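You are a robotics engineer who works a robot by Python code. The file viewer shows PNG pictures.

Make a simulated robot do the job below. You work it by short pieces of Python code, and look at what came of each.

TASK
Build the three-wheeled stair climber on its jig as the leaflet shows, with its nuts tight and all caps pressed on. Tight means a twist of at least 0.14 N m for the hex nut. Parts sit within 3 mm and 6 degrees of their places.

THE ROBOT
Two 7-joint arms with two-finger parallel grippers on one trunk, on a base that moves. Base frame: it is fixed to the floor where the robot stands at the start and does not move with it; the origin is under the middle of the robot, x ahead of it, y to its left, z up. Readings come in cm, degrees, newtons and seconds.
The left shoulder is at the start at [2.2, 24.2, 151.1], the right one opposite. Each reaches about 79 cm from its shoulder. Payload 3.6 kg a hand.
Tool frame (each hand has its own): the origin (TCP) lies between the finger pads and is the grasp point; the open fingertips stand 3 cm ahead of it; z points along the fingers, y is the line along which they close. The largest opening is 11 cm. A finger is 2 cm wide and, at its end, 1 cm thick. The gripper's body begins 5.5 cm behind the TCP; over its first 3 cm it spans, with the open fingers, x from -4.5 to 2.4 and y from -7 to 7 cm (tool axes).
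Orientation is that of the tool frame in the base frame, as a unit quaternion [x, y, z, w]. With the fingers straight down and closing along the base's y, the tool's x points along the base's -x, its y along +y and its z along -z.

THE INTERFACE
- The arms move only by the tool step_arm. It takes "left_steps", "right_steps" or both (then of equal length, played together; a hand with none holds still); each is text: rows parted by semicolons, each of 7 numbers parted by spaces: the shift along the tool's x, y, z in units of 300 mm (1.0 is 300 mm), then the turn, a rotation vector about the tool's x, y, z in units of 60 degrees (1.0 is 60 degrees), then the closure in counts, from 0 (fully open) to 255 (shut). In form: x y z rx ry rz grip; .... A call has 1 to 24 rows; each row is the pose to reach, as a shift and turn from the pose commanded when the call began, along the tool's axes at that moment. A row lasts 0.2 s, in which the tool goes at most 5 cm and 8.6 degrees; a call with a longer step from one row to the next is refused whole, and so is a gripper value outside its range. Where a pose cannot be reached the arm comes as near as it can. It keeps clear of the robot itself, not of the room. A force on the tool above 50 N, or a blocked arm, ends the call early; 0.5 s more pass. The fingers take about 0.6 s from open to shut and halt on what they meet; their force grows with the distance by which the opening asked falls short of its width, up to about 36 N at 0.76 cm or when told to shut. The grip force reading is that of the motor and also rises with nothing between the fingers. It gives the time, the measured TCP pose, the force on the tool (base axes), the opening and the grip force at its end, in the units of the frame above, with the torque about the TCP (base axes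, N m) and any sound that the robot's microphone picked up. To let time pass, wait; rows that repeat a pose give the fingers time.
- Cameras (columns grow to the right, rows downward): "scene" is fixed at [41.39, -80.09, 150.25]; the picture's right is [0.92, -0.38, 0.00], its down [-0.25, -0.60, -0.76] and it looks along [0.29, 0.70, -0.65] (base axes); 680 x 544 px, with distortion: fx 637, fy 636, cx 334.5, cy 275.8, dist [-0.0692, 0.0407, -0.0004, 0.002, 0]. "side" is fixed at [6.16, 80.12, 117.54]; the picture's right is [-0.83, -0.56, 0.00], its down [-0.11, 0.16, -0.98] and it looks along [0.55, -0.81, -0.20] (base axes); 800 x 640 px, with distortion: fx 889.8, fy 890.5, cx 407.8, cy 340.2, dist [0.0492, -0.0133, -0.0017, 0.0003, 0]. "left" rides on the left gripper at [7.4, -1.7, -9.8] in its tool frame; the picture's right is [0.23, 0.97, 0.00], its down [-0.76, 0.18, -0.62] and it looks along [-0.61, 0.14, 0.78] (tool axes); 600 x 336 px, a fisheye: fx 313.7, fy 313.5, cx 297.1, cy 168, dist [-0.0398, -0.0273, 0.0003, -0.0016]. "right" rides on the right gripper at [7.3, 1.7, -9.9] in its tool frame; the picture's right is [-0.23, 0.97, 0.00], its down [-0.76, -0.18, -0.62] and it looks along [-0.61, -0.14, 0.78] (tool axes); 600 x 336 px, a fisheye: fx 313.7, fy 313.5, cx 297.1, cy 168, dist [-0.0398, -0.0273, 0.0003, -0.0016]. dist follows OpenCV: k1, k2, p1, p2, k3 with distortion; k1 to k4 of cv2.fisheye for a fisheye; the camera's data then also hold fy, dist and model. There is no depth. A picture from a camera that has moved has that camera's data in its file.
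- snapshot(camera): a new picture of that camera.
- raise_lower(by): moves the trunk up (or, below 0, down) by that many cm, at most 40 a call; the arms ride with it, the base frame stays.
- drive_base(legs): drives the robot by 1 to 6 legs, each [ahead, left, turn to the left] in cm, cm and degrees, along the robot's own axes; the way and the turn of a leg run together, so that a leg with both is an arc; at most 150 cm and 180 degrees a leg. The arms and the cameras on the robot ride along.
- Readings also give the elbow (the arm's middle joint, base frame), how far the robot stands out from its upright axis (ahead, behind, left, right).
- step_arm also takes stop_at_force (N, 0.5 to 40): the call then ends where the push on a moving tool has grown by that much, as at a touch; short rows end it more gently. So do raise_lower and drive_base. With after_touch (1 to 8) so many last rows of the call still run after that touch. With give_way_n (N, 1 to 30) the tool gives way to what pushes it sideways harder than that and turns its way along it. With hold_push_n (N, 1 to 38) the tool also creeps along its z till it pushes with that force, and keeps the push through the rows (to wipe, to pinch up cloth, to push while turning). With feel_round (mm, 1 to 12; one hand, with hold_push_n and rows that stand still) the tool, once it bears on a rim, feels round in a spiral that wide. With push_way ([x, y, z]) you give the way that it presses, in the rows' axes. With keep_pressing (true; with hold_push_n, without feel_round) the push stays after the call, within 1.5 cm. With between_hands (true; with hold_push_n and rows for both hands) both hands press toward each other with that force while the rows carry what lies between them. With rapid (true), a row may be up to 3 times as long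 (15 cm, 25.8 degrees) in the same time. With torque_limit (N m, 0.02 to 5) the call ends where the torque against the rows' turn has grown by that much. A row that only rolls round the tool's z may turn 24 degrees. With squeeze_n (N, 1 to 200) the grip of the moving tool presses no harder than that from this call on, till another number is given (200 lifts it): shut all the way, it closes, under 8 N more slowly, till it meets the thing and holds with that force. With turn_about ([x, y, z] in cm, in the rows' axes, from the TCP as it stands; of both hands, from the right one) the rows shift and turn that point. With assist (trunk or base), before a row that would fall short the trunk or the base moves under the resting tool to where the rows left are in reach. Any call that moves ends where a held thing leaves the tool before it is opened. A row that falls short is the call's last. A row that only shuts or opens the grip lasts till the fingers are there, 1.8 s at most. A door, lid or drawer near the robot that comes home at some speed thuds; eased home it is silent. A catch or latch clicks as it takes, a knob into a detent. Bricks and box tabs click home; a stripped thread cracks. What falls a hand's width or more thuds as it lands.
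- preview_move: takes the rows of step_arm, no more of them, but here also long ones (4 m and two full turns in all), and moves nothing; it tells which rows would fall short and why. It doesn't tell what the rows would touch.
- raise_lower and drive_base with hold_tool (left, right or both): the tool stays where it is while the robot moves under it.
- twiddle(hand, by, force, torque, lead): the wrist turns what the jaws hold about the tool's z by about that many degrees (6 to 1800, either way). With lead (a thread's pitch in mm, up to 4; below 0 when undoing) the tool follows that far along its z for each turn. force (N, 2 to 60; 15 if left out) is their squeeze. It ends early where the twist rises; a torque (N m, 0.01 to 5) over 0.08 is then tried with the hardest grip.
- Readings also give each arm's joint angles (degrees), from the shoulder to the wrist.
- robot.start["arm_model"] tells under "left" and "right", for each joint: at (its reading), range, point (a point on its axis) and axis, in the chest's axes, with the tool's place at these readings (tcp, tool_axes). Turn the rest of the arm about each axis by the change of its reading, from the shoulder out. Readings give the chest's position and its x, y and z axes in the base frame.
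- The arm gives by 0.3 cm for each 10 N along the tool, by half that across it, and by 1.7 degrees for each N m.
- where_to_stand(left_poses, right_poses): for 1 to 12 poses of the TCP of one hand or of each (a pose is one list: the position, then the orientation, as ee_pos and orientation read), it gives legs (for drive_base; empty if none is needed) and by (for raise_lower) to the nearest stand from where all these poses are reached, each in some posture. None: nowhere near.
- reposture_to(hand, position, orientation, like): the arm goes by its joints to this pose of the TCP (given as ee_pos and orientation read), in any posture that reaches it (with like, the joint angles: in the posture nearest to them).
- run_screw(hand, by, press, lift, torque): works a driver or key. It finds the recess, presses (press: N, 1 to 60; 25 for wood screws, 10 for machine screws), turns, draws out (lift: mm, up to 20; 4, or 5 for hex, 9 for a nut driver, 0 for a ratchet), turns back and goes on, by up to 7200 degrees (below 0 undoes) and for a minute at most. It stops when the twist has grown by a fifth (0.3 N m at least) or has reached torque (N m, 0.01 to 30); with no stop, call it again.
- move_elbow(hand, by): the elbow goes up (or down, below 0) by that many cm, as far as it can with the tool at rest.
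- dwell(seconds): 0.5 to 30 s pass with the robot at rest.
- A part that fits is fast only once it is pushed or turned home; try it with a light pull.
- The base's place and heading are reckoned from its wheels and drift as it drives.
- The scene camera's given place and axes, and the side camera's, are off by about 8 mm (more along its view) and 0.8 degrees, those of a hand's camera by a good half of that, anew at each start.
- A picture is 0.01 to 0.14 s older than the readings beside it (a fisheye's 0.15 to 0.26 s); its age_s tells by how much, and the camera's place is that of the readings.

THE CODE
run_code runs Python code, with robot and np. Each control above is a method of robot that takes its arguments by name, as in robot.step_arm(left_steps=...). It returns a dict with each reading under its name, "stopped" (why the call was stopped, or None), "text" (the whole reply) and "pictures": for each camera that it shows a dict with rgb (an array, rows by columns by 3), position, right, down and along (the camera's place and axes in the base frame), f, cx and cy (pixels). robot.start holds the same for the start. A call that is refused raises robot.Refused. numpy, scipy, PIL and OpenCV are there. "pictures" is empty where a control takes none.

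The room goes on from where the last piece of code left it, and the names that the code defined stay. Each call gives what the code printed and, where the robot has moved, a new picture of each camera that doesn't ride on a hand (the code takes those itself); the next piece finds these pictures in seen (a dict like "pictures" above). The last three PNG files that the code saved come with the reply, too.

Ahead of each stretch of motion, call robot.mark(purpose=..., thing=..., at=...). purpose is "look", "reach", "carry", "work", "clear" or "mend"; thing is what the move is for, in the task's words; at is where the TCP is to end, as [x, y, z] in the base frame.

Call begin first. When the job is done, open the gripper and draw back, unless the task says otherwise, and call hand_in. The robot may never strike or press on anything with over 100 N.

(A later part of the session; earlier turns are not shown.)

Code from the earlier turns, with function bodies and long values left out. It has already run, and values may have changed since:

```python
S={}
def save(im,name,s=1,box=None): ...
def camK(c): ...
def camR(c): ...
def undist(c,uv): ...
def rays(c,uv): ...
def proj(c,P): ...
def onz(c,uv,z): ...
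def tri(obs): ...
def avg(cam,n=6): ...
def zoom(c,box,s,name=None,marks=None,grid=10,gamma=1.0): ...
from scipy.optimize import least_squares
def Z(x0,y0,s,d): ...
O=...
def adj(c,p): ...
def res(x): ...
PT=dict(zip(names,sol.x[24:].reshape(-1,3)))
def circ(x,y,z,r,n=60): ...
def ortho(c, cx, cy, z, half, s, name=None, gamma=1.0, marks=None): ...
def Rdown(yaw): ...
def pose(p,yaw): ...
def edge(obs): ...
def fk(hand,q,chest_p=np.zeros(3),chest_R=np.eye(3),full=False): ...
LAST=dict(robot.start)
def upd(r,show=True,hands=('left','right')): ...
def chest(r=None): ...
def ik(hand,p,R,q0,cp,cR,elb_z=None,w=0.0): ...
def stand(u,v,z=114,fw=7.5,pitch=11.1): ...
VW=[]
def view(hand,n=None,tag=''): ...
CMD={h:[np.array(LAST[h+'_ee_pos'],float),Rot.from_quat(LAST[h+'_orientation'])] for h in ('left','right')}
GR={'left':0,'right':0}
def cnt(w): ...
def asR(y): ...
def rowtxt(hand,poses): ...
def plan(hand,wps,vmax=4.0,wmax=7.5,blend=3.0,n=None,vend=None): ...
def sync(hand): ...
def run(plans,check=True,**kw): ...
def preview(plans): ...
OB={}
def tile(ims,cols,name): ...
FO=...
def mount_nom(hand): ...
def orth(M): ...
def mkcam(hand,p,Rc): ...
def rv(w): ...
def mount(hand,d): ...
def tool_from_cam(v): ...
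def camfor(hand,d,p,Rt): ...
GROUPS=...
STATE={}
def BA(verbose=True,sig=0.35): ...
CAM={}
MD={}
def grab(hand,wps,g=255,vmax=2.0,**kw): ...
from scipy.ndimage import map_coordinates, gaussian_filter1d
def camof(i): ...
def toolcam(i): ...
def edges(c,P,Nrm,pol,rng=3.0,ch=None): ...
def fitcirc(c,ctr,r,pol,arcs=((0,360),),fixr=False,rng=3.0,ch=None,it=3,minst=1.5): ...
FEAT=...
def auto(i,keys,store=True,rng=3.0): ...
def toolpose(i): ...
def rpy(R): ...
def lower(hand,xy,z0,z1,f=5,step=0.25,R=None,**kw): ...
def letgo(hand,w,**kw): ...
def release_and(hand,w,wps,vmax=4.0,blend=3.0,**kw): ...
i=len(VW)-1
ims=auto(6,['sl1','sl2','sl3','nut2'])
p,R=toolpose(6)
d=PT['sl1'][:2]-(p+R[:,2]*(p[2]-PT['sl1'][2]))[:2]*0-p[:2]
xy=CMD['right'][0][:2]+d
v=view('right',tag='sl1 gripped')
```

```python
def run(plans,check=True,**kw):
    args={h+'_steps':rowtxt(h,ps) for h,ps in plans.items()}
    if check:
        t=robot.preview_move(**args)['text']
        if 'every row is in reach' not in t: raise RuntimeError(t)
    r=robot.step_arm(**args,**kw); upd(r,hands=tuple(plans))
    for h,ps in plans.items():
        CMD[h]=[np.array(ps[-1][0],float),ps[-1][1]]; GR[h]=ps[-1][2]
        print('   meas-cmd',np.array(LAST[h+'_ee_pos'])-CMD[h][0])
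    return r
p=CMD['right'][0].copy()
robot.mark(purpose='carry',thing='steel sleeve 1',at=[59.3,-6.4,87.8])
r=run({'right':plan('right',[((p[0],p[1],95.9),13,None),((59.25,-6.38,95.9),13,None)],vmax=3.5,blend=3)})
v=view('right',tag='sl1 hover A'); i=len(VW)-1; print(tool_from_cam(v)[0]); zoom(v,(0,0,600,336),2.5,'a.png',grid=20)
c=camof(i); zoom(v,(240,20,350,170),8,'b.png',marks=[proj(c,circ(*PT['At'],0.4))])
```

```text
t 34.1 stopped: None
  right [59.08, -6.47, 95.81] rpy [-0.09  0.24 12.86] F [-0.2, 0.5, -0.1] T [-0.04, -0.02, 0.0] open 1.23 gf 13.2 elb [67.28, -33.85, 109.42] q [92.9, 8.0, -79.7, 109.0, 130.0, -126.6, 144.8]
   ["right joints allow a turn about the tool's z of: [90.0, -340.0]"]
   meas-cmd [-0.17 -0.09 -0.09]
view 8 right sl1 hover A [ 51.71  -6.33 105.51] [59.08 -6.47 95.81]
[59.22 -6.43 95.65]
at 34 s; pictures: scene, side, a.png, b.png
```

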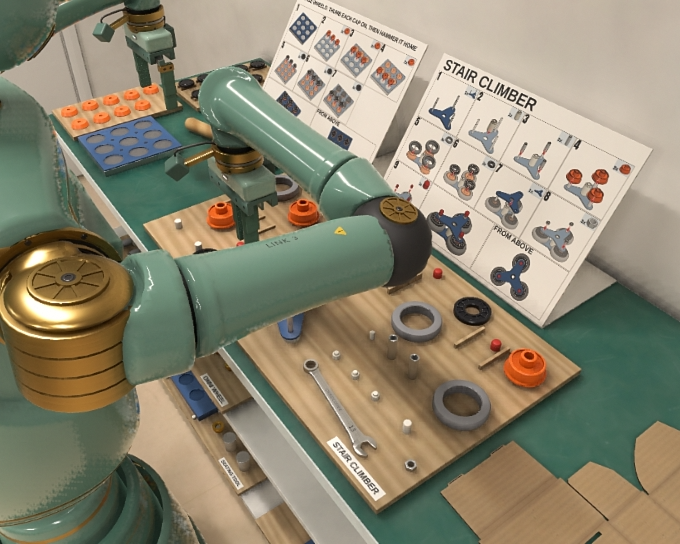

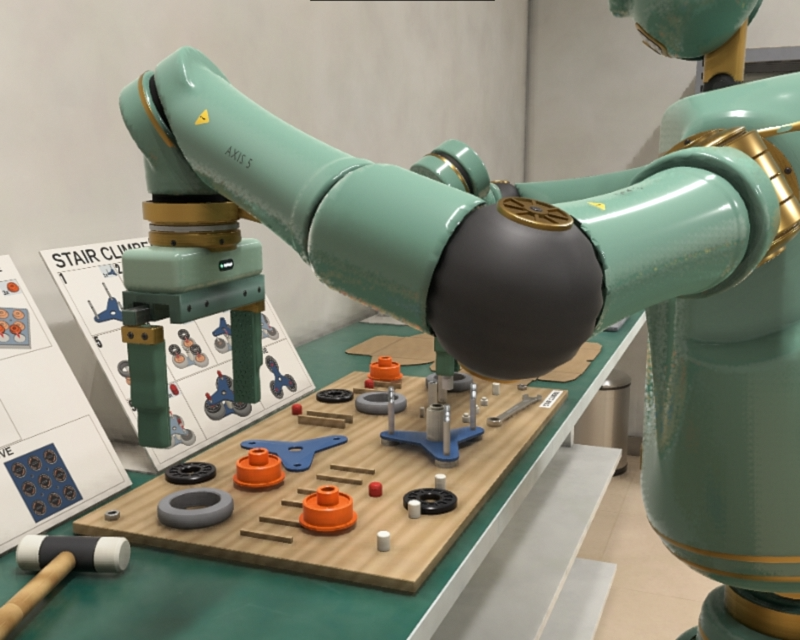

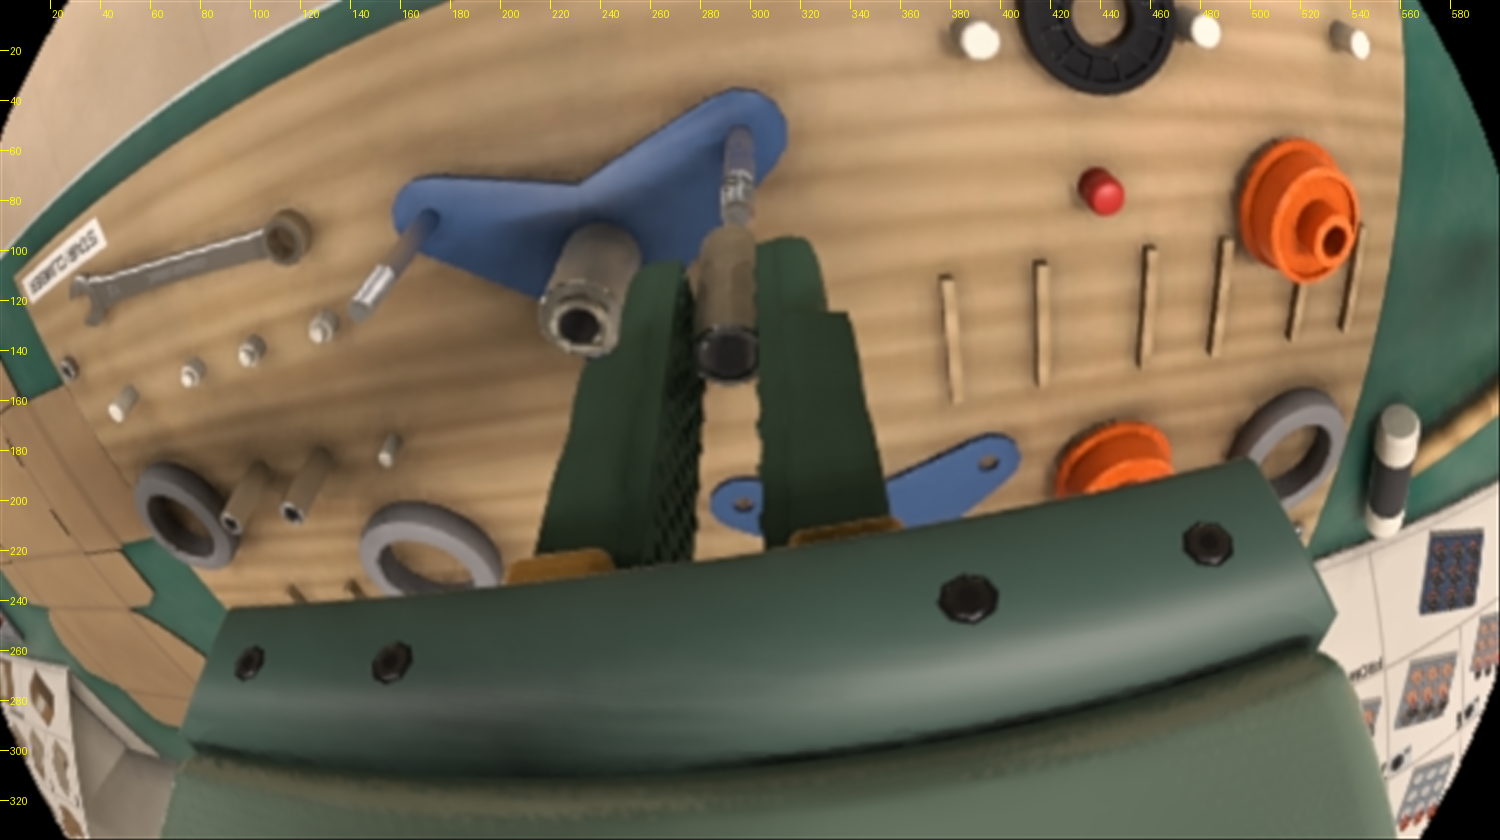

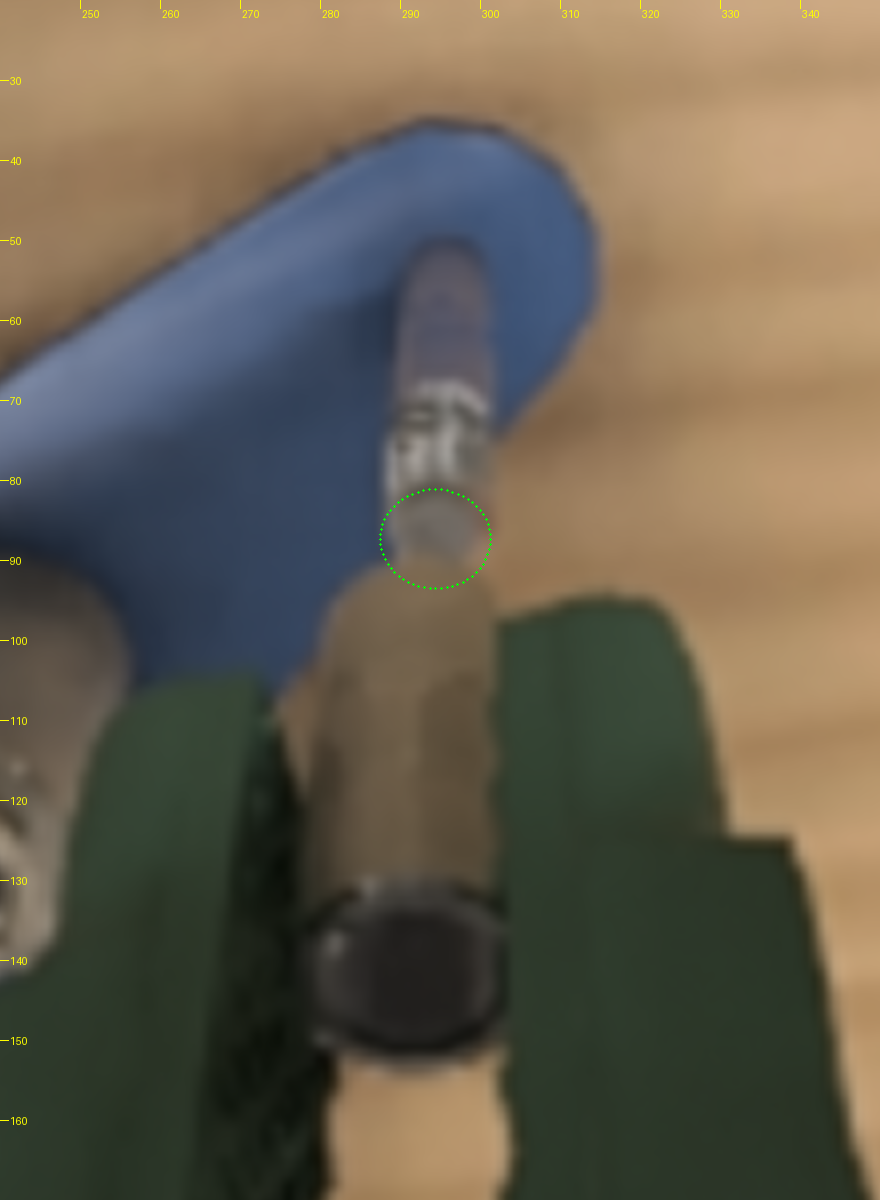

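```python
OB[8]=Z(0,0,2.5,dict(peg3=(980,40),peg2=(1207,32),peg1=(1360,44),hub1=(1333,240),P1=(988,462),P3=(743,504),spT=(578,324),Ct=(358,310),sp1=(320,330),sp2=(249,353),sp3=(189,376),sl2=(293,512),sl3=(231,523),nut3=(68,370),l2=(21,288),l1=(32,305),l4=(97,218),l3=(107,240)))
OB[8]['Ab']=np.array([240+444/8,20+276/8])
PT['spT']=np.array([63.54,-10.97,87.15])
OB[4].pop('Ct'); OB[4]['Ct']=np.array([149.0,111.8])
FEAT.update(spT=(0.63,1),peg1=(.58,-1),peg2=(.58,-1),peg3=(.58,-1))
# the seated spacer is seen by the scene camera too
im6=seen['scene']
def BAx():
    pass
GROUPS_X=[]
src=open('/dev/null').read()
EXTRA=lambda g:[(g('spT')-g('O')-[0,0,4.38])/[.03,.03,.05]] 
import inspect
def BA(verbose=True,sig=0.35):
    vi=sorted(OB); nm=sorted({k for o in list(O.values())+list(OB.values()) for k in o})
    blocks=[('mL',6),('mR',6),('scene',6),('side',6),('off',3),('sL',6),('sR',6),('fin',3)]+[(('v',i),6) for i in vi]+[(k,3) for k in nm]
    idx={};n=0
    for k,l in blocks: idx[k]=slice(n,n+l); n+=l
    x0=np.zeros(n)
    for k in nm: x0[idx[k]]=PT[k]
    for k in idx:
        if k in STATE: x0[idx[k]]=STATE[k]
    base={i:tool_from_cam(VW[i]) for i in vi}; bs={h:tool_from_cam(S[h]) for h in('left','right')}
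    def cam1(x,c):
        g=lambda k:x[idx[k]]; M={'left':g('mL'),'right':g('mR')}
        if c in base:
            d=g(('v',c)); return camfor(VW[c]['hand'],M[VW[c]['hand']],base[c][0]+d[:3],rv(d[3:])@base[c][1])
        Ro=rv([0,0,g('off')[2]]); c0=np.array([22.7,-17.7,0]); T=lambda p:Ro@(p-c0)+c0+np.r_[g('off')[:2],0]
        if c in('scene','side'):
            a=adj(S[c],g(c)); R=camR(a)@Ro.T; a['right'],a['down'],a['along']=R; a['position']=T(a['position']); return a
        k={'left':'sL','right':'sR'}[c]
        return camfor(c,M[c],T(bs[c][0]+g(k)[:3]),Ro@rv(g(k)[3:])@bs[c][1])
    terms=[]
    for c,o in list(O.items())+list(OB.items()):
        ks=list(o); uv=np.array([o[k] for k in ks])
        dep=[('v',c),'mL' if VW[c]['hand']=='left' else 'mR'] if c in base else ['off']+{'scene':['scene'],'side':['side'],'left':['mL','sL'],'right':['mR','sR']}[c]
        terms.append((c,dep+ks,lambda x,c=c,ks=ks,uv=uv:((proj(cam1(x,c),[x[idx[k]] for k in ks])-uv)/sig).ravel()))
    for k,m,s in [('mL',0,.3),('mR',0,.3),('scene',0,.6),('side',0,.6),('off',0,1.),('fin',np.array([1,3,0]),np.array([.1,.05,.05]))]+[(k,0,np.array([.06,.06,.06,.1,.1,.1])) for k in['sL','sR']+[('v',i) for i in vi]]:
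        terms.append((None,[k],lambda x,k=k,m=m,s=s:(x[idx[k]]-m)/s))
    for h,k in(('left','mL'),('right','mR')):
        def ff(x,h=h,k=k):
            c=camfor(h,x[idx[k]],np.zeros(3),np.eye(3)); w,zt,dy=x[idx['fin']]
            return ((proj(c,[(sx*w,sy*(op/2+dy),zt) for op,sx,sy,uv in FO[h]])-np.array([f[3] for f in FO[h]]))/0.4).ravel()
        terms.append(('f'+h,[k,'fin'],ff))
    def geo(x):
        g=lambda k:x[idx[k]]; q=[]
        for gr in GROUPS:
            z=np.array([g(k)[2] for k in gr if k in idx]); q.append((z-z.mean())/0.02)
        for b in 'ABC': q.append((g(b+'t')-g(b+'b'))[:2]/0.015)
        B=np.array([g(b+'t')[:2] for b in 'ABC']); L=np.linalg.norm(B-np.roll(B,1,0),axis=1); q.append((L-L.mean())/0.01); q.append((B.mean(0)-g('O')[:2])/0.01)
        return np.concatenate(q+EXTRA(g))
    terms.append(('geo',nm,geo))
    def res(x): return np.concatenate([t[2](x) for t in terms])
    def jac(x):
        J=[]
        for _,dep,f in terms:
            r0=f(x); Jt=np.zeros((len(r0),n))
            for k in dep:
                for j in range(idx[k].start,idx[k].stop):
                    y=x.copy(); y[j]+=1e-5; Jt[:,j]=(f(y)-r0)/1e-5
            J.append(Jt)
        return np.vstack(J)
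    s=least_squares(res,x0,jac=jac,loss='soft_l1',max_nfev=15)
    for k in idx: STATE[k]=s.x[idx[k]].copy()
    for c in list(O)+vi: CAM[c]=cam1(s.x,c)
    MD.update(left=STATE['mL'],right=STATE['mR'])
    for k in nm: PT[k]=STATE[k]
    cov=np.sqrt(np.diag(np.linalg.inv(s.jac.T@s.jac)))
    if verbose:
        for k in ('mL','mR','fin'): print(k,STATE[k],'+-',cov[idx[k]])
        for nme,_,f in terms:
            if nme is not None: v=f(s.x); print(nme,'%.2f/%.1f'%(np.sqrt(np.mean(v**2)),np.abs(v).max()),end=' | ')
        print()
    return {k:cov[idx[k]] for k in nm}
BA(False)
ims=auto(8,['peg1','peg2','peg3','hub1','spT'],rng=2)
BA()
np.set_printoptions(precision=3)
p,R=toolpose(8); print('tool',p,rpy(R),'cmd',CMD['right'][0]); print('At',PT['At'],'in tool',R.T@(PT['At']-p))
p7=tool_from_cam(VW[7])[0]; zt=p7[2]-PT['sl1'][2]; zb=zt+PT['sl1'][2]-PT['cNR'][2]; print(zt,zb,PT['cNR'][2])
for i in (7,8):
    tc=toolcam(i)
    f=fitcirc(tc,(0,0,zb),0.62,0,arcs=((-45,70),),fixr=True,minst=0.5); print('sleeve foot in tool',f['p'],f['r'],f['res']); u=f['uv']; ims.append(zoom(tc,(u[0]-20,u[1]-20,u[0]+20,u[1]+20),7.5,marks=[f['E'],(f['uv'],(255,0,0))]))
    print('top',onz(tc,(291.3,141.8),zt))
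    ims.append(zoom(tc,(271,122,311,162),7.5,marks=[proj(tc,circ(*onz(tc,(291.3,141.8),zt)[0],0.62,30))],gamma=0.6))
tile(ims,5,'a.png')
```

```text
peg1 d [0.01 0.03] r 0.601 res 0.15 n 60 [544.02  17.77]
peg2 d [ 0.01 -0.02] r 0.603 res 0.12 n 60 [482.3   12.33]
peg3 d [0.01 0.01] r 0.594 res 0.10 n 60 [392.14  16.16]
hub1 d [0.05 0.02] r 0.666 res 0.12 n 60 [533.63  96.56]
spT d [ 0.05 -0.  ] r 0.622 res 0.12 n 60 [231.38 130.69]
mL [-0.26 -0.2  -0.63 -0.   -0.45 -0.29] +- [0.06 0.04 0.09 0.12 0.19 0.1 ]
mR [-0.1   0.15 -0.04  0.16 -0.5  -0.31] +- [0.05 0.03 0.09 0.08 0.1  0.08]
fin [0.98 3.   0.1 ] +- [0.01 0.05 0.02]
scene 0.57/1.7 | side 0.78/2.7 | right 0.90/4.0 | left 0.97/2.3 | 0 0.83/2.3 | 2 0.67/1.9 | 1 0.83/2.0 | 3 0.78/1.8 | 4 1.19/2.7 | 6 0.66/1.6 | 8 1.74/8.1 | fleft 0.81/1.3 | fright 0.67/1.3 | geo 0.37/0.9 | 
tool [59.199 -6.42  95.824] [-0.284  0.038 12.895] cmd [59.25 -6.38 95.9 ]
At [59.314 -6.368 88.848] in tool [-0.129  0.06   6.976]
0.8733283970064605 4.874975236889711 81.38466963581774
sleeve foot in tool [0.021 0.007 4.875] 0.62 0.11074618273623982
top [[0.088 0.019 0.873]]
sleeve foot in tool [0.027 0.001 4.875] 0.62 0.10778484691986119
top [[0.088 0.019 0.873]]
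at 34 s; pictures: a.png
```

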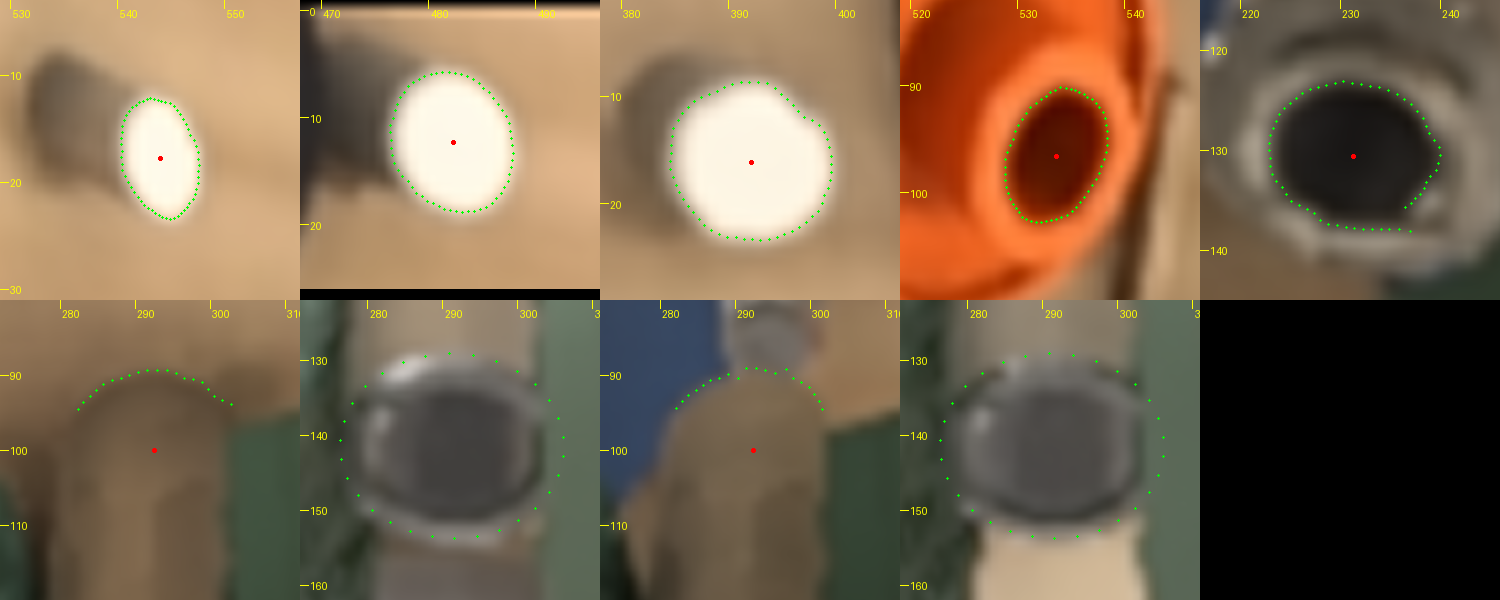

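```python
def patch(c,P,h,n=41):
    g=np.linspace(-h,h,n); X,Y=np.meshgrid(g,g,indexing='ij')
    uv=proj(c,np.c_[P[0]+X.ravel(),P[1]+Y.ravel(),np.full(n*n,P[2])])
    if uv.min()<0 or uv[:,0].max()>599 or uv[:,1].max()>335: return None
    im=c['rgb']; return np.stack([map_coordinates(im[...,k],[uv[:,1],uv[:,0]],order=1) for k in range(3)],-1).reshape(n,n,3)
def track(ref,i,keys=None,h=0.8,thr=0.9,show=False):
    a=camof(ref); b=camof(i); out={}; g=np.linspace(-1,1,41); W=np.exp(-(g[:,None]**2+g[None]**2)/(2*0.55**2))[...,None]
    def nz(p):
        p=p-(p*W).sum((0,1))/W.sum(); p=p*np.sqrt(W); return p/np.linalg.norm(p)
    log=[]
    for k in keys or OB[ref]:
        if k in GONE or k not in OB[ref]: continue
        P=onz(a,OB[ref][k],PT[k][2])[0]; A=patch(a,P,h)
        if A is None or patch(b,PT[k],h+0.3) is None: continue
        A=nz(A)
        def f(d):
            B=patch(b,PT[k]+[d[0],d[1],0],h); return (nz(B)-A).ravel() if B is not None else np.ones(A.size)*.05
        best=min([(np.sum(f((dx,dy))**2),dx,dy) for dx in(-.2,0,.2) for dy in(-.2,0,.2)])
        s=least_squares(f,np.array(best[1:])+1e-3,diff_step=None,x_scale=0.05,max_nfev=12,jac=lambda d:np.c_[(f(d+[.01,0])-f(d-[.01,0]))/.02,(f(d+[0,.01])-f(d-[0,.01]))/.02])
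        ncc=1-s.cost
        if ncc>thr and np.abs(s.x).max()<0.45: out[k]=proj(b,PT[k]+[s.x[0],s.x[1],0])[0]
        log.append('%s(%.2f,%.2f|%.2f)'%(k,*s.x,ncc))
    if show: print(' '.join(log))
    return out
def locate(i,obs,sig=0.35):
    v=VW[i]; p0,R0=tool_from_cam(v); ks=list(obs); P=np.array([PT[k] for k in ks]); uv=np.array([obs[k] for k in ks])
    def f(d): return np.r_[((proj(camfor(v['hand'],MD[v['hand']],p0+d[:3],rv(d[3:])@R0),P)-uv)/sig).ravel(),d/[.07,.07,.07,.1,.1,.1]]
    s=least_squares(f,np.zeros(6),loss='soft_l1'); STATE[('v',i)]=s.x; OB[i]=obs
    CAM[i]=camfor(v['hand'],MD[v['hand']],p0+s.x[:3],rv(s.x[3:])@R0)
    p,R=toolpose(i); print('view',i,'n',len(ks),'rms %.2f'%np.sqrt(np.mean(s.fun[:-6]**2)),'tool',p,rpy(R),'tool-cmd',p-CMD[v['hand']][0]); return p,R
GONE={'sp','sl1'}
for k in('l3','l4'): OB[8].pop(k)
r=run({'right':plan('right',[((59.35,-6.30,94.1),13,None)],vmax=1.0)})
v=view('right',tag='sl1 near A'); i=len(VW)-1
p,R=locate(i,track(8,i,show=True)); print('At in tool',R.T@(PT['At']-p))
c=camof(i); zoom(v,(240,20,350,170),8,'b.png',marks=[proj(c,circ(*PT['At'],0.4)),proj(c,circ(*PT['Ab'],0.4))])
```

```text
t 35.9 stopped: None
  right [59.28, -6.49, 94.08] rpy [-0.09  0.24 12.86] F [-0.4, -0.1, 0.1] T [0.0, -0.01, 0.01] open 1.23 gf 12.9 elb [67.39, -33.92, 108.18] q [90.3, 8.1, -80.6, 108.7, 126.6, -125.9, 143.5]
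   ["right joints allow a turn about the tool's z of: [90.0, -340.0]"]
   meas-cmd [-0.07 -0.19 -0.02]
view 9 right sl1 near A [ 51.85  -6.3  103.75] [59.28 -6.49 94.08]
peg3(-0.06,-0.09|0.99) peg1(-0.00,-0.17|1.00) hub1(-0.03,-0.23|0.99) P1(-0.15,-0.12|0.99) P3(-0.22,-0.09|0.94) spT(-0.17,0.01|0.90) Ct(-0.22,0.08|0.94) sp1(-0.23,0.11|0.93) sp2(-0.35,0.27|0.96) sp3(-0.26,0.19|0.97) sl2(-0.25,0.15|0.99) sl3(-0.24,0.12|0.93) nut3(-0.19,0.29|0.95) l1(-0.06,0.03|1.00) Ab(-0.09,-0.05|0.97)
view 9 n 14 rms 1.11 tool [59.383 -6.364 94.048] [-0.212  0.1   12.865] tool-cmd [ 0.033 -0.064 -0.052]
At in tool [0.059 0.031 5.2  ]
at 36 s; pictures: scene, side, b.png
```

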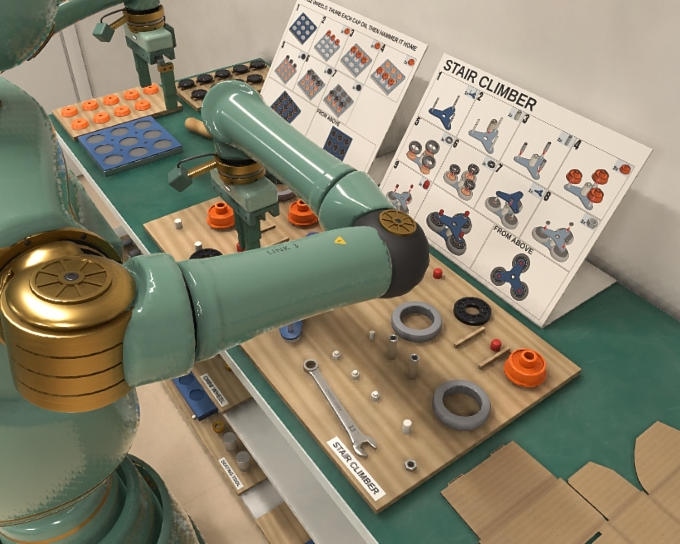

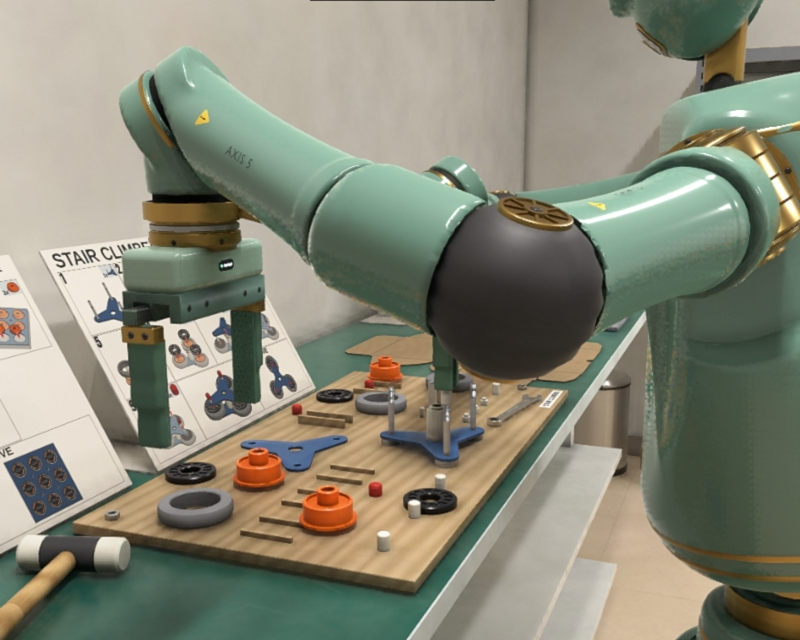

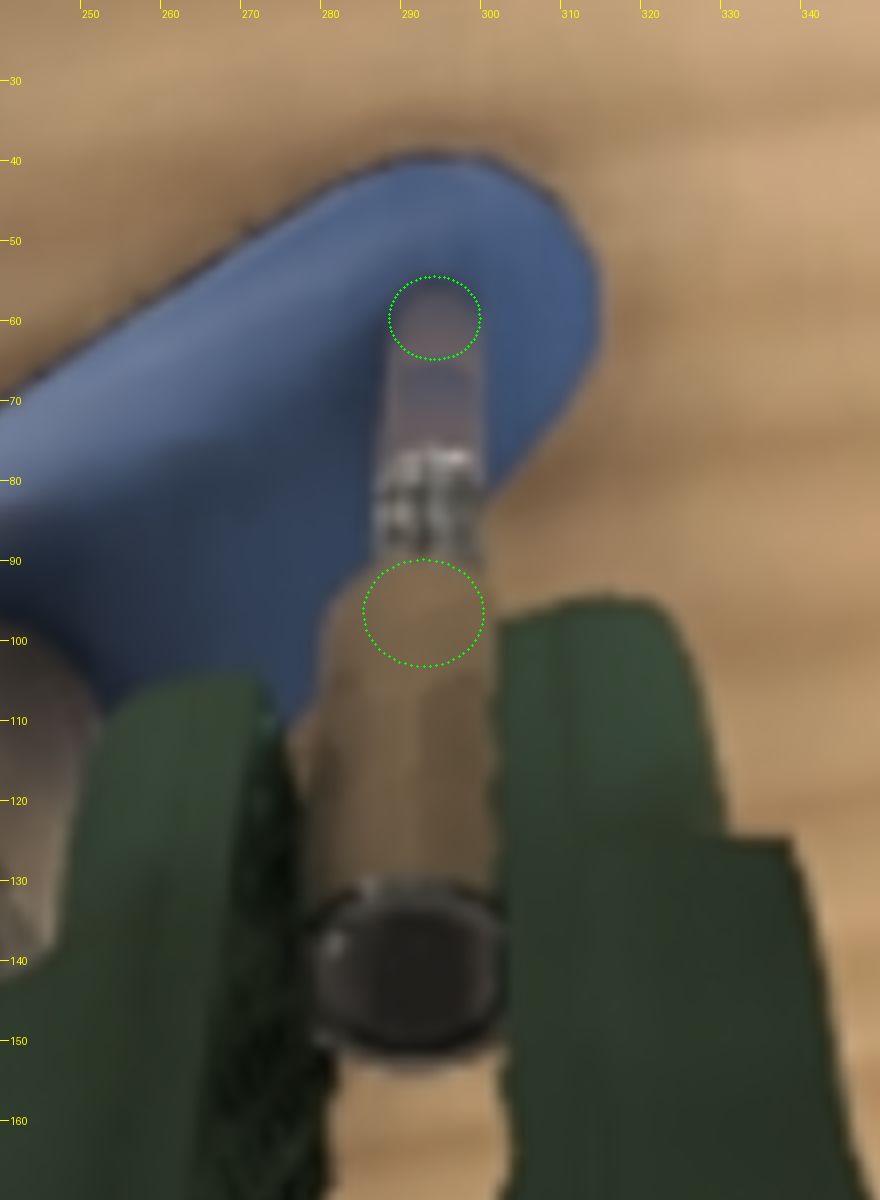

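```python
def slide(hand,xy,zs,f=5,R=None,**kw):
    p0,R0=CMD[hand]; R=R0 if R is None else asR(R)
    ps=[(np.array([xy[0],xy[1],z]),R,GR[hand]) for z in zs]
    r=run({hand:ps},stop_at_force=f,**kw)
    if r['stopped']:
        CMD[hand][0][2]=LAST[hand+'_ee_pos'][2]-0.03*LAST[hand+'_force'][2]
    return r
def zprof(z0,z1,slow0=1.0,slow1=0.6,fast=0.5,slow=0.2):
    zs=[];z=z0
    while z>z1+1e-6:
        z=max(z1,z-(slow if (z0-z<slow0-1e-6 or z-z1<slow1+fast) else fast)); zs.append(z)
    return zs
zs=zprof(94.1,87.4,0.8,0.3); print(len(zs))
r=slide('right',(59.34,-6.29),zs,f=6)
v=view('right',tag='sl1 down'); zoom(v,(200,20,400,220),4,'a.png')
```

```text
17
t 40.1 stopped: stopped in row 17 (right hand): the force on the tool changed by as much as was asked; the commanded pose now lies on the row's line, as far along as the tool got
  right [59.29, -6.36, 87.69] rpy [-0.09  0.24 12.86] F [0.0, -0.8, 2.2] T [0.0, 0.0, -0.01] open 1.23 gf 13.0 elb [65.51, -34.37, 102.37] q [79.1, 8.4, -81.7, 107.0, 114.6, -125.6, 139.5]
   ["right joints allow a turn about the tool's z of: [40.0, -330.0]", "stopped in row 17 (right hand): the force on the tool changed by as much as was asked; the commanded pose now lies on the row's line, as far along as the tool got"]
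   meas-cmd [-0.05 -0.07  0.29]
view 10 right sl1 down [51.88 -6.26 97.5 ] [59.29 -6.36 87.69]
at 40 s; pictures: scene, side, a.png
```

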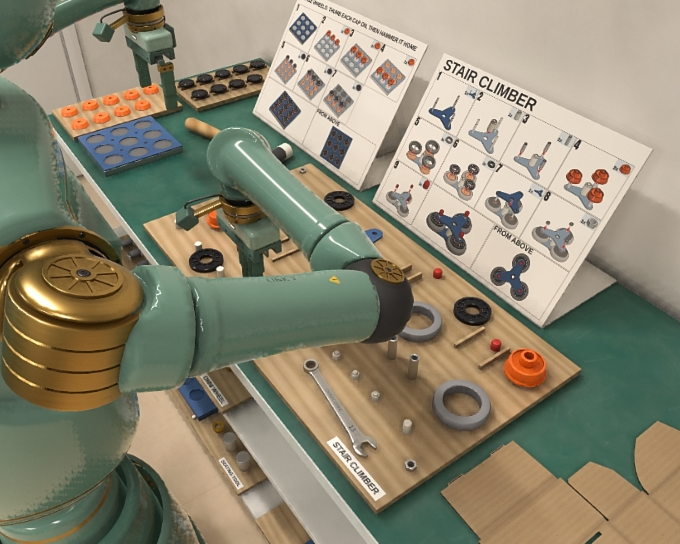

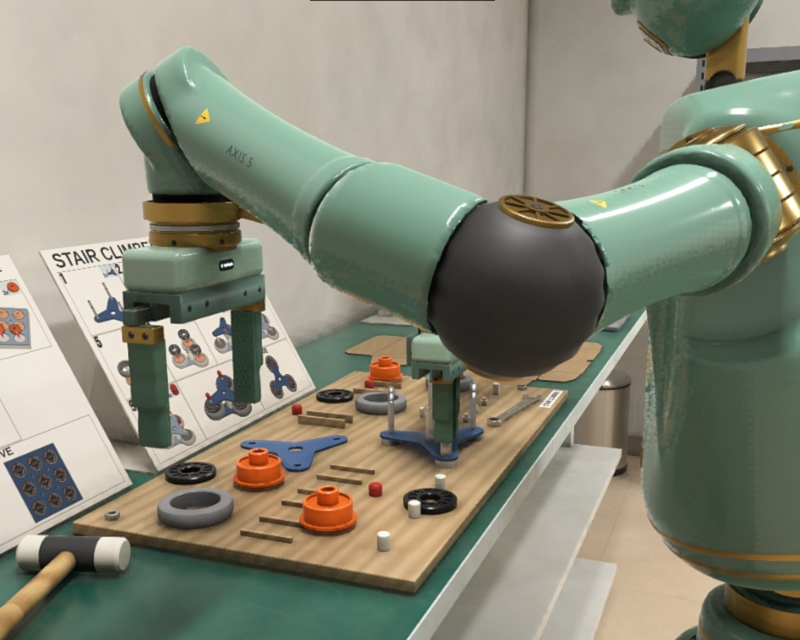

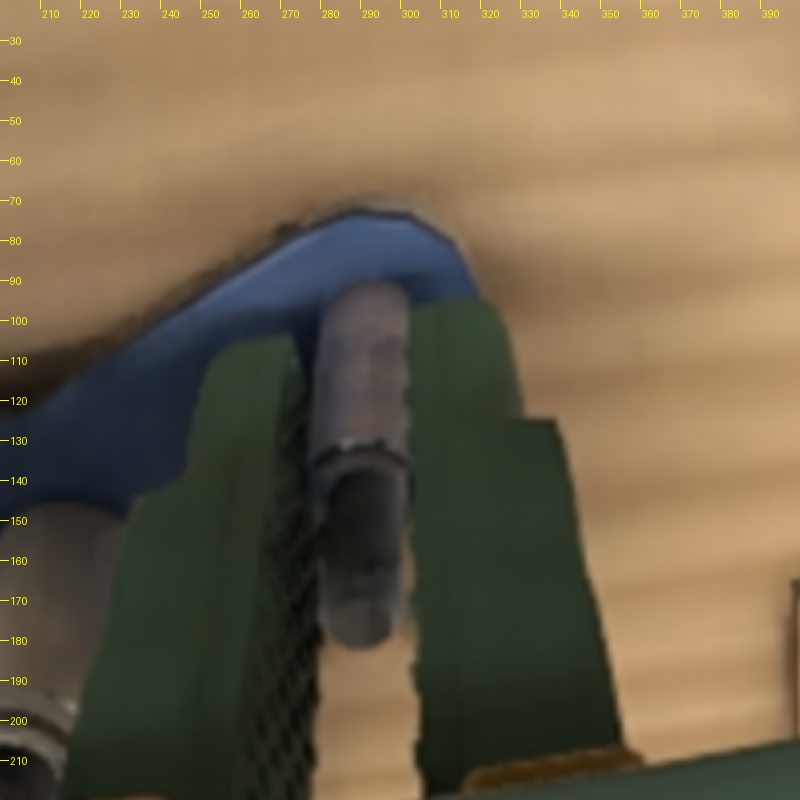

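```python
BIAS={'right':np.array([0.04,-0.04,-0.05]),'left':np.zeros(3)}
def next_pick(hand,wopen,zup,tgt,yaw,wpre,zhov=None,grip=True,vmax=3.5,blend=1.8,**kw):
    p=CMD[hand][0].copy(); t=np.array(tgt,float)-BIAS[hand]
    pre=letgo(hand,wopen); GR[hand]=cnt(wopen)
    zhov=zhov or t[2]+3.2
    wps=[((p[0],p[1],zup),None,None),((t[0],t[1],zup),yaw,cnt(wpre)),((t[0],t[1],t[2] if grip else zhov),yaw,None)]
    ps=plan(hand,wps,vmax=vmax,blend=blend); 
    if len(ps)>21: ps=plan(hand,wps,vmax=vmax,blend=blend,n=21)
    if grip: ps+=[(ps[-1][0],ps[-1][1],ps[-1][2]),(ps[-1][0],ps[-1][1],255)]
    return run({hand:pre+ps},**kw)
print(PT['sl2'],PT['sl3'],PT['Bt'],PT['Ct'])
robot.mark(purpose='reach',thing='steel sleeve 2',at=[73.65,-25.95,86.3])
r=next_pick('right',2.6,93.8,(*PT['sl2'][:2],86.3),13,3.0,vmax=3.0,squeeze_n=15)
v=view('right',tag='sl2 gripped'); i=len(VW)-1; GONE.add('sl2')
p,R=locate(i,track(6,i,show=True,thr=0.85))
zoom(v,(0,0,600,336),2.5,'a.png',grid=20)
```

```text
[ 73.644 -25.969  85.379] [ 74.641 -30.358  85.378] [69.537 -9.505 88.855] [ 61.705 -16.797  88.835]
t 45.5 stopped: None
  right [73.42, -26.02, 86.49] rpy [-0.13 -0.1  13.1 ] F [0.7, -0.6, 1.2] T [-0.01, -0.08, -0.01] open 1.24 gf 12.7 elb [62.35, -52.16, 100.71] q [67.9, 40.9, -62.9, 108.6, 112.2, -126.3, 104.1]
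   ["right joints allow a turn about the tool's z of: [70.0, -290.0]"]
   meas-cmd [-0.184 -0.091  0.14 ]
view 11 right sl2 gripped [ 65.99 -25.82  96.28] [ 73.42 -26.02  86.49]
nut3(0.01,-0.05|0.98) P3(-0.10,0.02|0.97) Pc(-0.09,-0.10|0.97) P2(-0.10,0.04|0.92) sl3(-0.01,-0.02|0.90) nut2(0.17,0.16|0.08)
view 11 n 5 rms 0.56 tool [ 73.553 -25.878  86.423] [-0.187 -0.108 13.014] tool-cmd [-0.051  0.051  0.073]
at 45 s; pictures: scene, side, a.png
```

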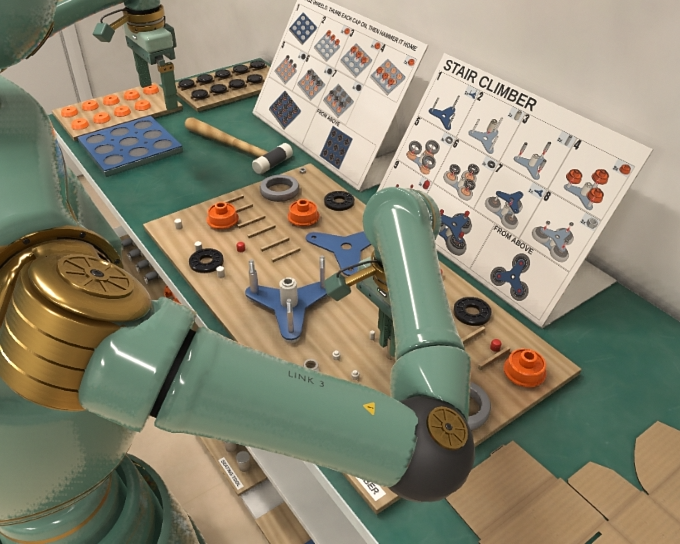

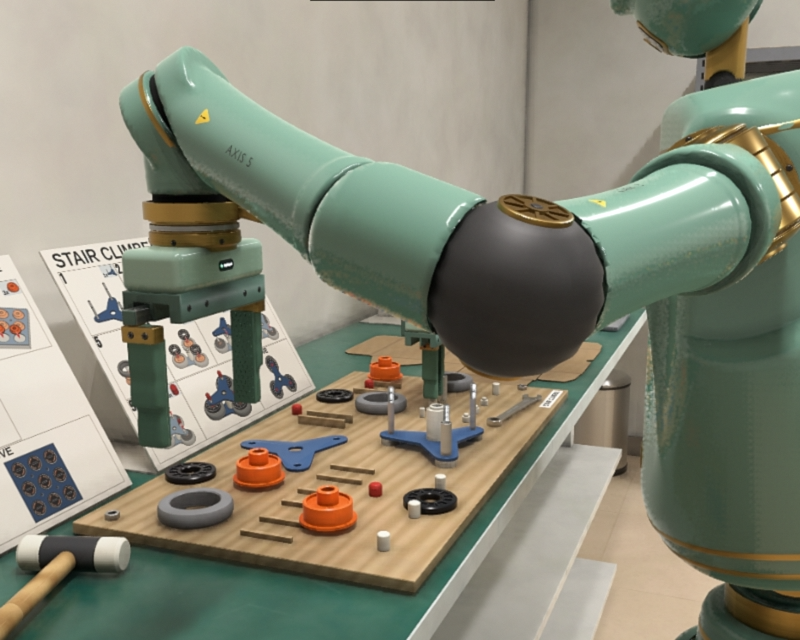

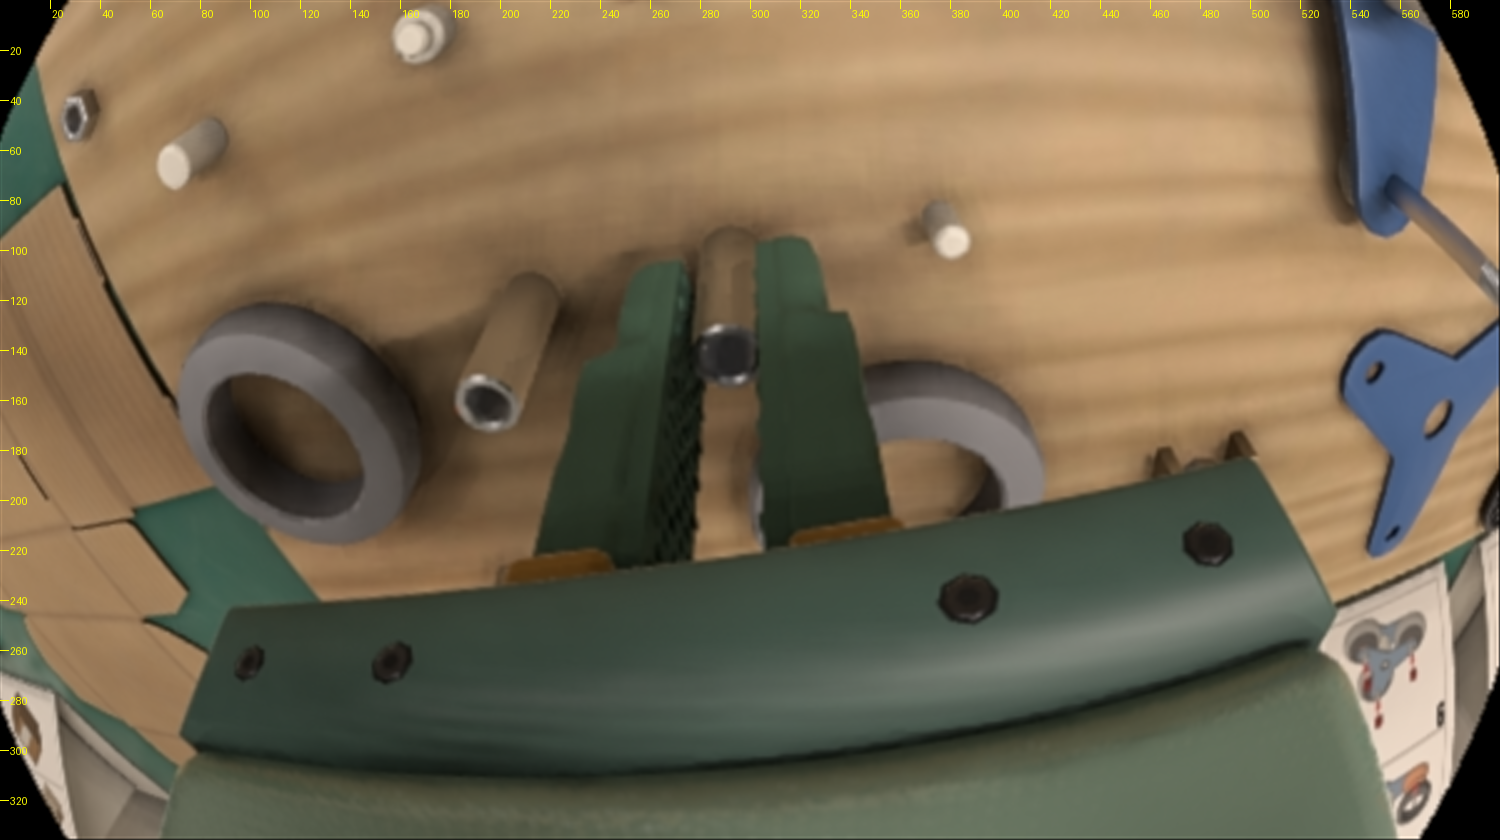

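```python
def carry(hand,xy,zup,zend,yaw=None,vmax=3.5,blend=2.5,**kw):
    p=CMD[hand][0].copy()
    wps=[((p[0],p[1],zup),None,None),((xy[0],xy[1],zup),yaw,None)]
    if abs(zend-zup)>1e-6: wps.append(((xy[0],xy[1],zend),yaw,None))
    return run({hand:plan(hand,wps,vmax=vmax,blend=blend)},**kw)
def multitrack(refs,i,thr=0.9,show=True,**kw):
    out={}
    for rf in refs:
        ks=[k for k in OB[rf] if k not in out]
        if ks: out.update(track(rf,i,keys=ks,thr=thr,show=show,**kw))
    return out
off=np.array([-0.04,0,5.04])
xy=(PT['Bt']-Rdown(13).apply(off)-BIAS['right'])[:2]
robot.mark(purpose='carry',thing='steel sleeve 2',at=[xy[0],xy[1],87.8])
r=carry('right',xy,95.8,94.45)
v=view('right',tag='sl2 near B'); i=len(VW)-1
p,R=locate(i,multitrack([8,6,4],i,thr=0.88)); print('Bt in tool',R.T@(PT['Bt']-p))
c=camof(i); zoom(v,(0,0,600,336),2.5,'a.png',grid=20,marks=[np.array(list(OB[i].values()))[:12],np.array(list(OB[i].values()))[12:]]); zoom(v,(240,20,350,170),7,'b.png',marks=[proj(c,circ(*PT['Bt'],0.4)),proj(c,circ(*PT['Bb'],0.4))])
```

```text
t 48.0 stopped: None
  right [69.37, -9.53, 94.57] rpy [-0.23  0.03 12.97] F [0.2, -0.2, 0.2] T [0.01, 0.01, -0.01] open 1.23 gf 12.7 elb [67.15, -37.49, 107.36] q [87.4, 15.0, -73.8, 97.1, 125.8, -131.2, 126.6]
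   ["right joints allow a turn about the tool's z of: [100.0, -320.0]"]
   meas-cmd [-0.088 -0.056  0.12 ]
view 12 right sl2 near B [ 61.98  -9.42 104.31] [69.37 -9.53 94.57]
P1(-0.23,-0.25|0.94) P3(-0.30,0.01|0.53) sp1(-0.25,0.51|0.89) sp2(0.17,0.66|0.46) sp3(0.34,0.55|0.12) sl3(0.43,0.13|0.33) nut3(0.09,0.09|0.19)
sp3(-0.15,0.57|0.92) nut3(-0.10,-0.43|0.20) Bt(-0.26,0.40|0.34) P3(-0.18,0.00|0.40) Pc(-0.36,-0.08|0.94) P2(-0.43,-0.12|0.77) sl3(0.33,-0.12|0.26) nut2(-0.11,0.06|0.24)
sp1(-0.15,0.49|0.88) sp2(-0.12,0.57|0.89) sp3(0.19,-0.54|0.27) sl3(0.27,-0.23|0.26) nut3(0.03,-0.31|0.30) hub2(-0.45,-0.56|0.88) nut1(0.28,-0.06|0.56)
view 12 n 2 rms 1.43 tool [69.566 -9.507 94.767] [-0.178 -0.05  13.013] tool-cmd [ 0.108 -0.033  0.317]
Bt in tool [0.033 0.027 5.912]
at 48 s; pictures: scene, side, a.png, b.png
```

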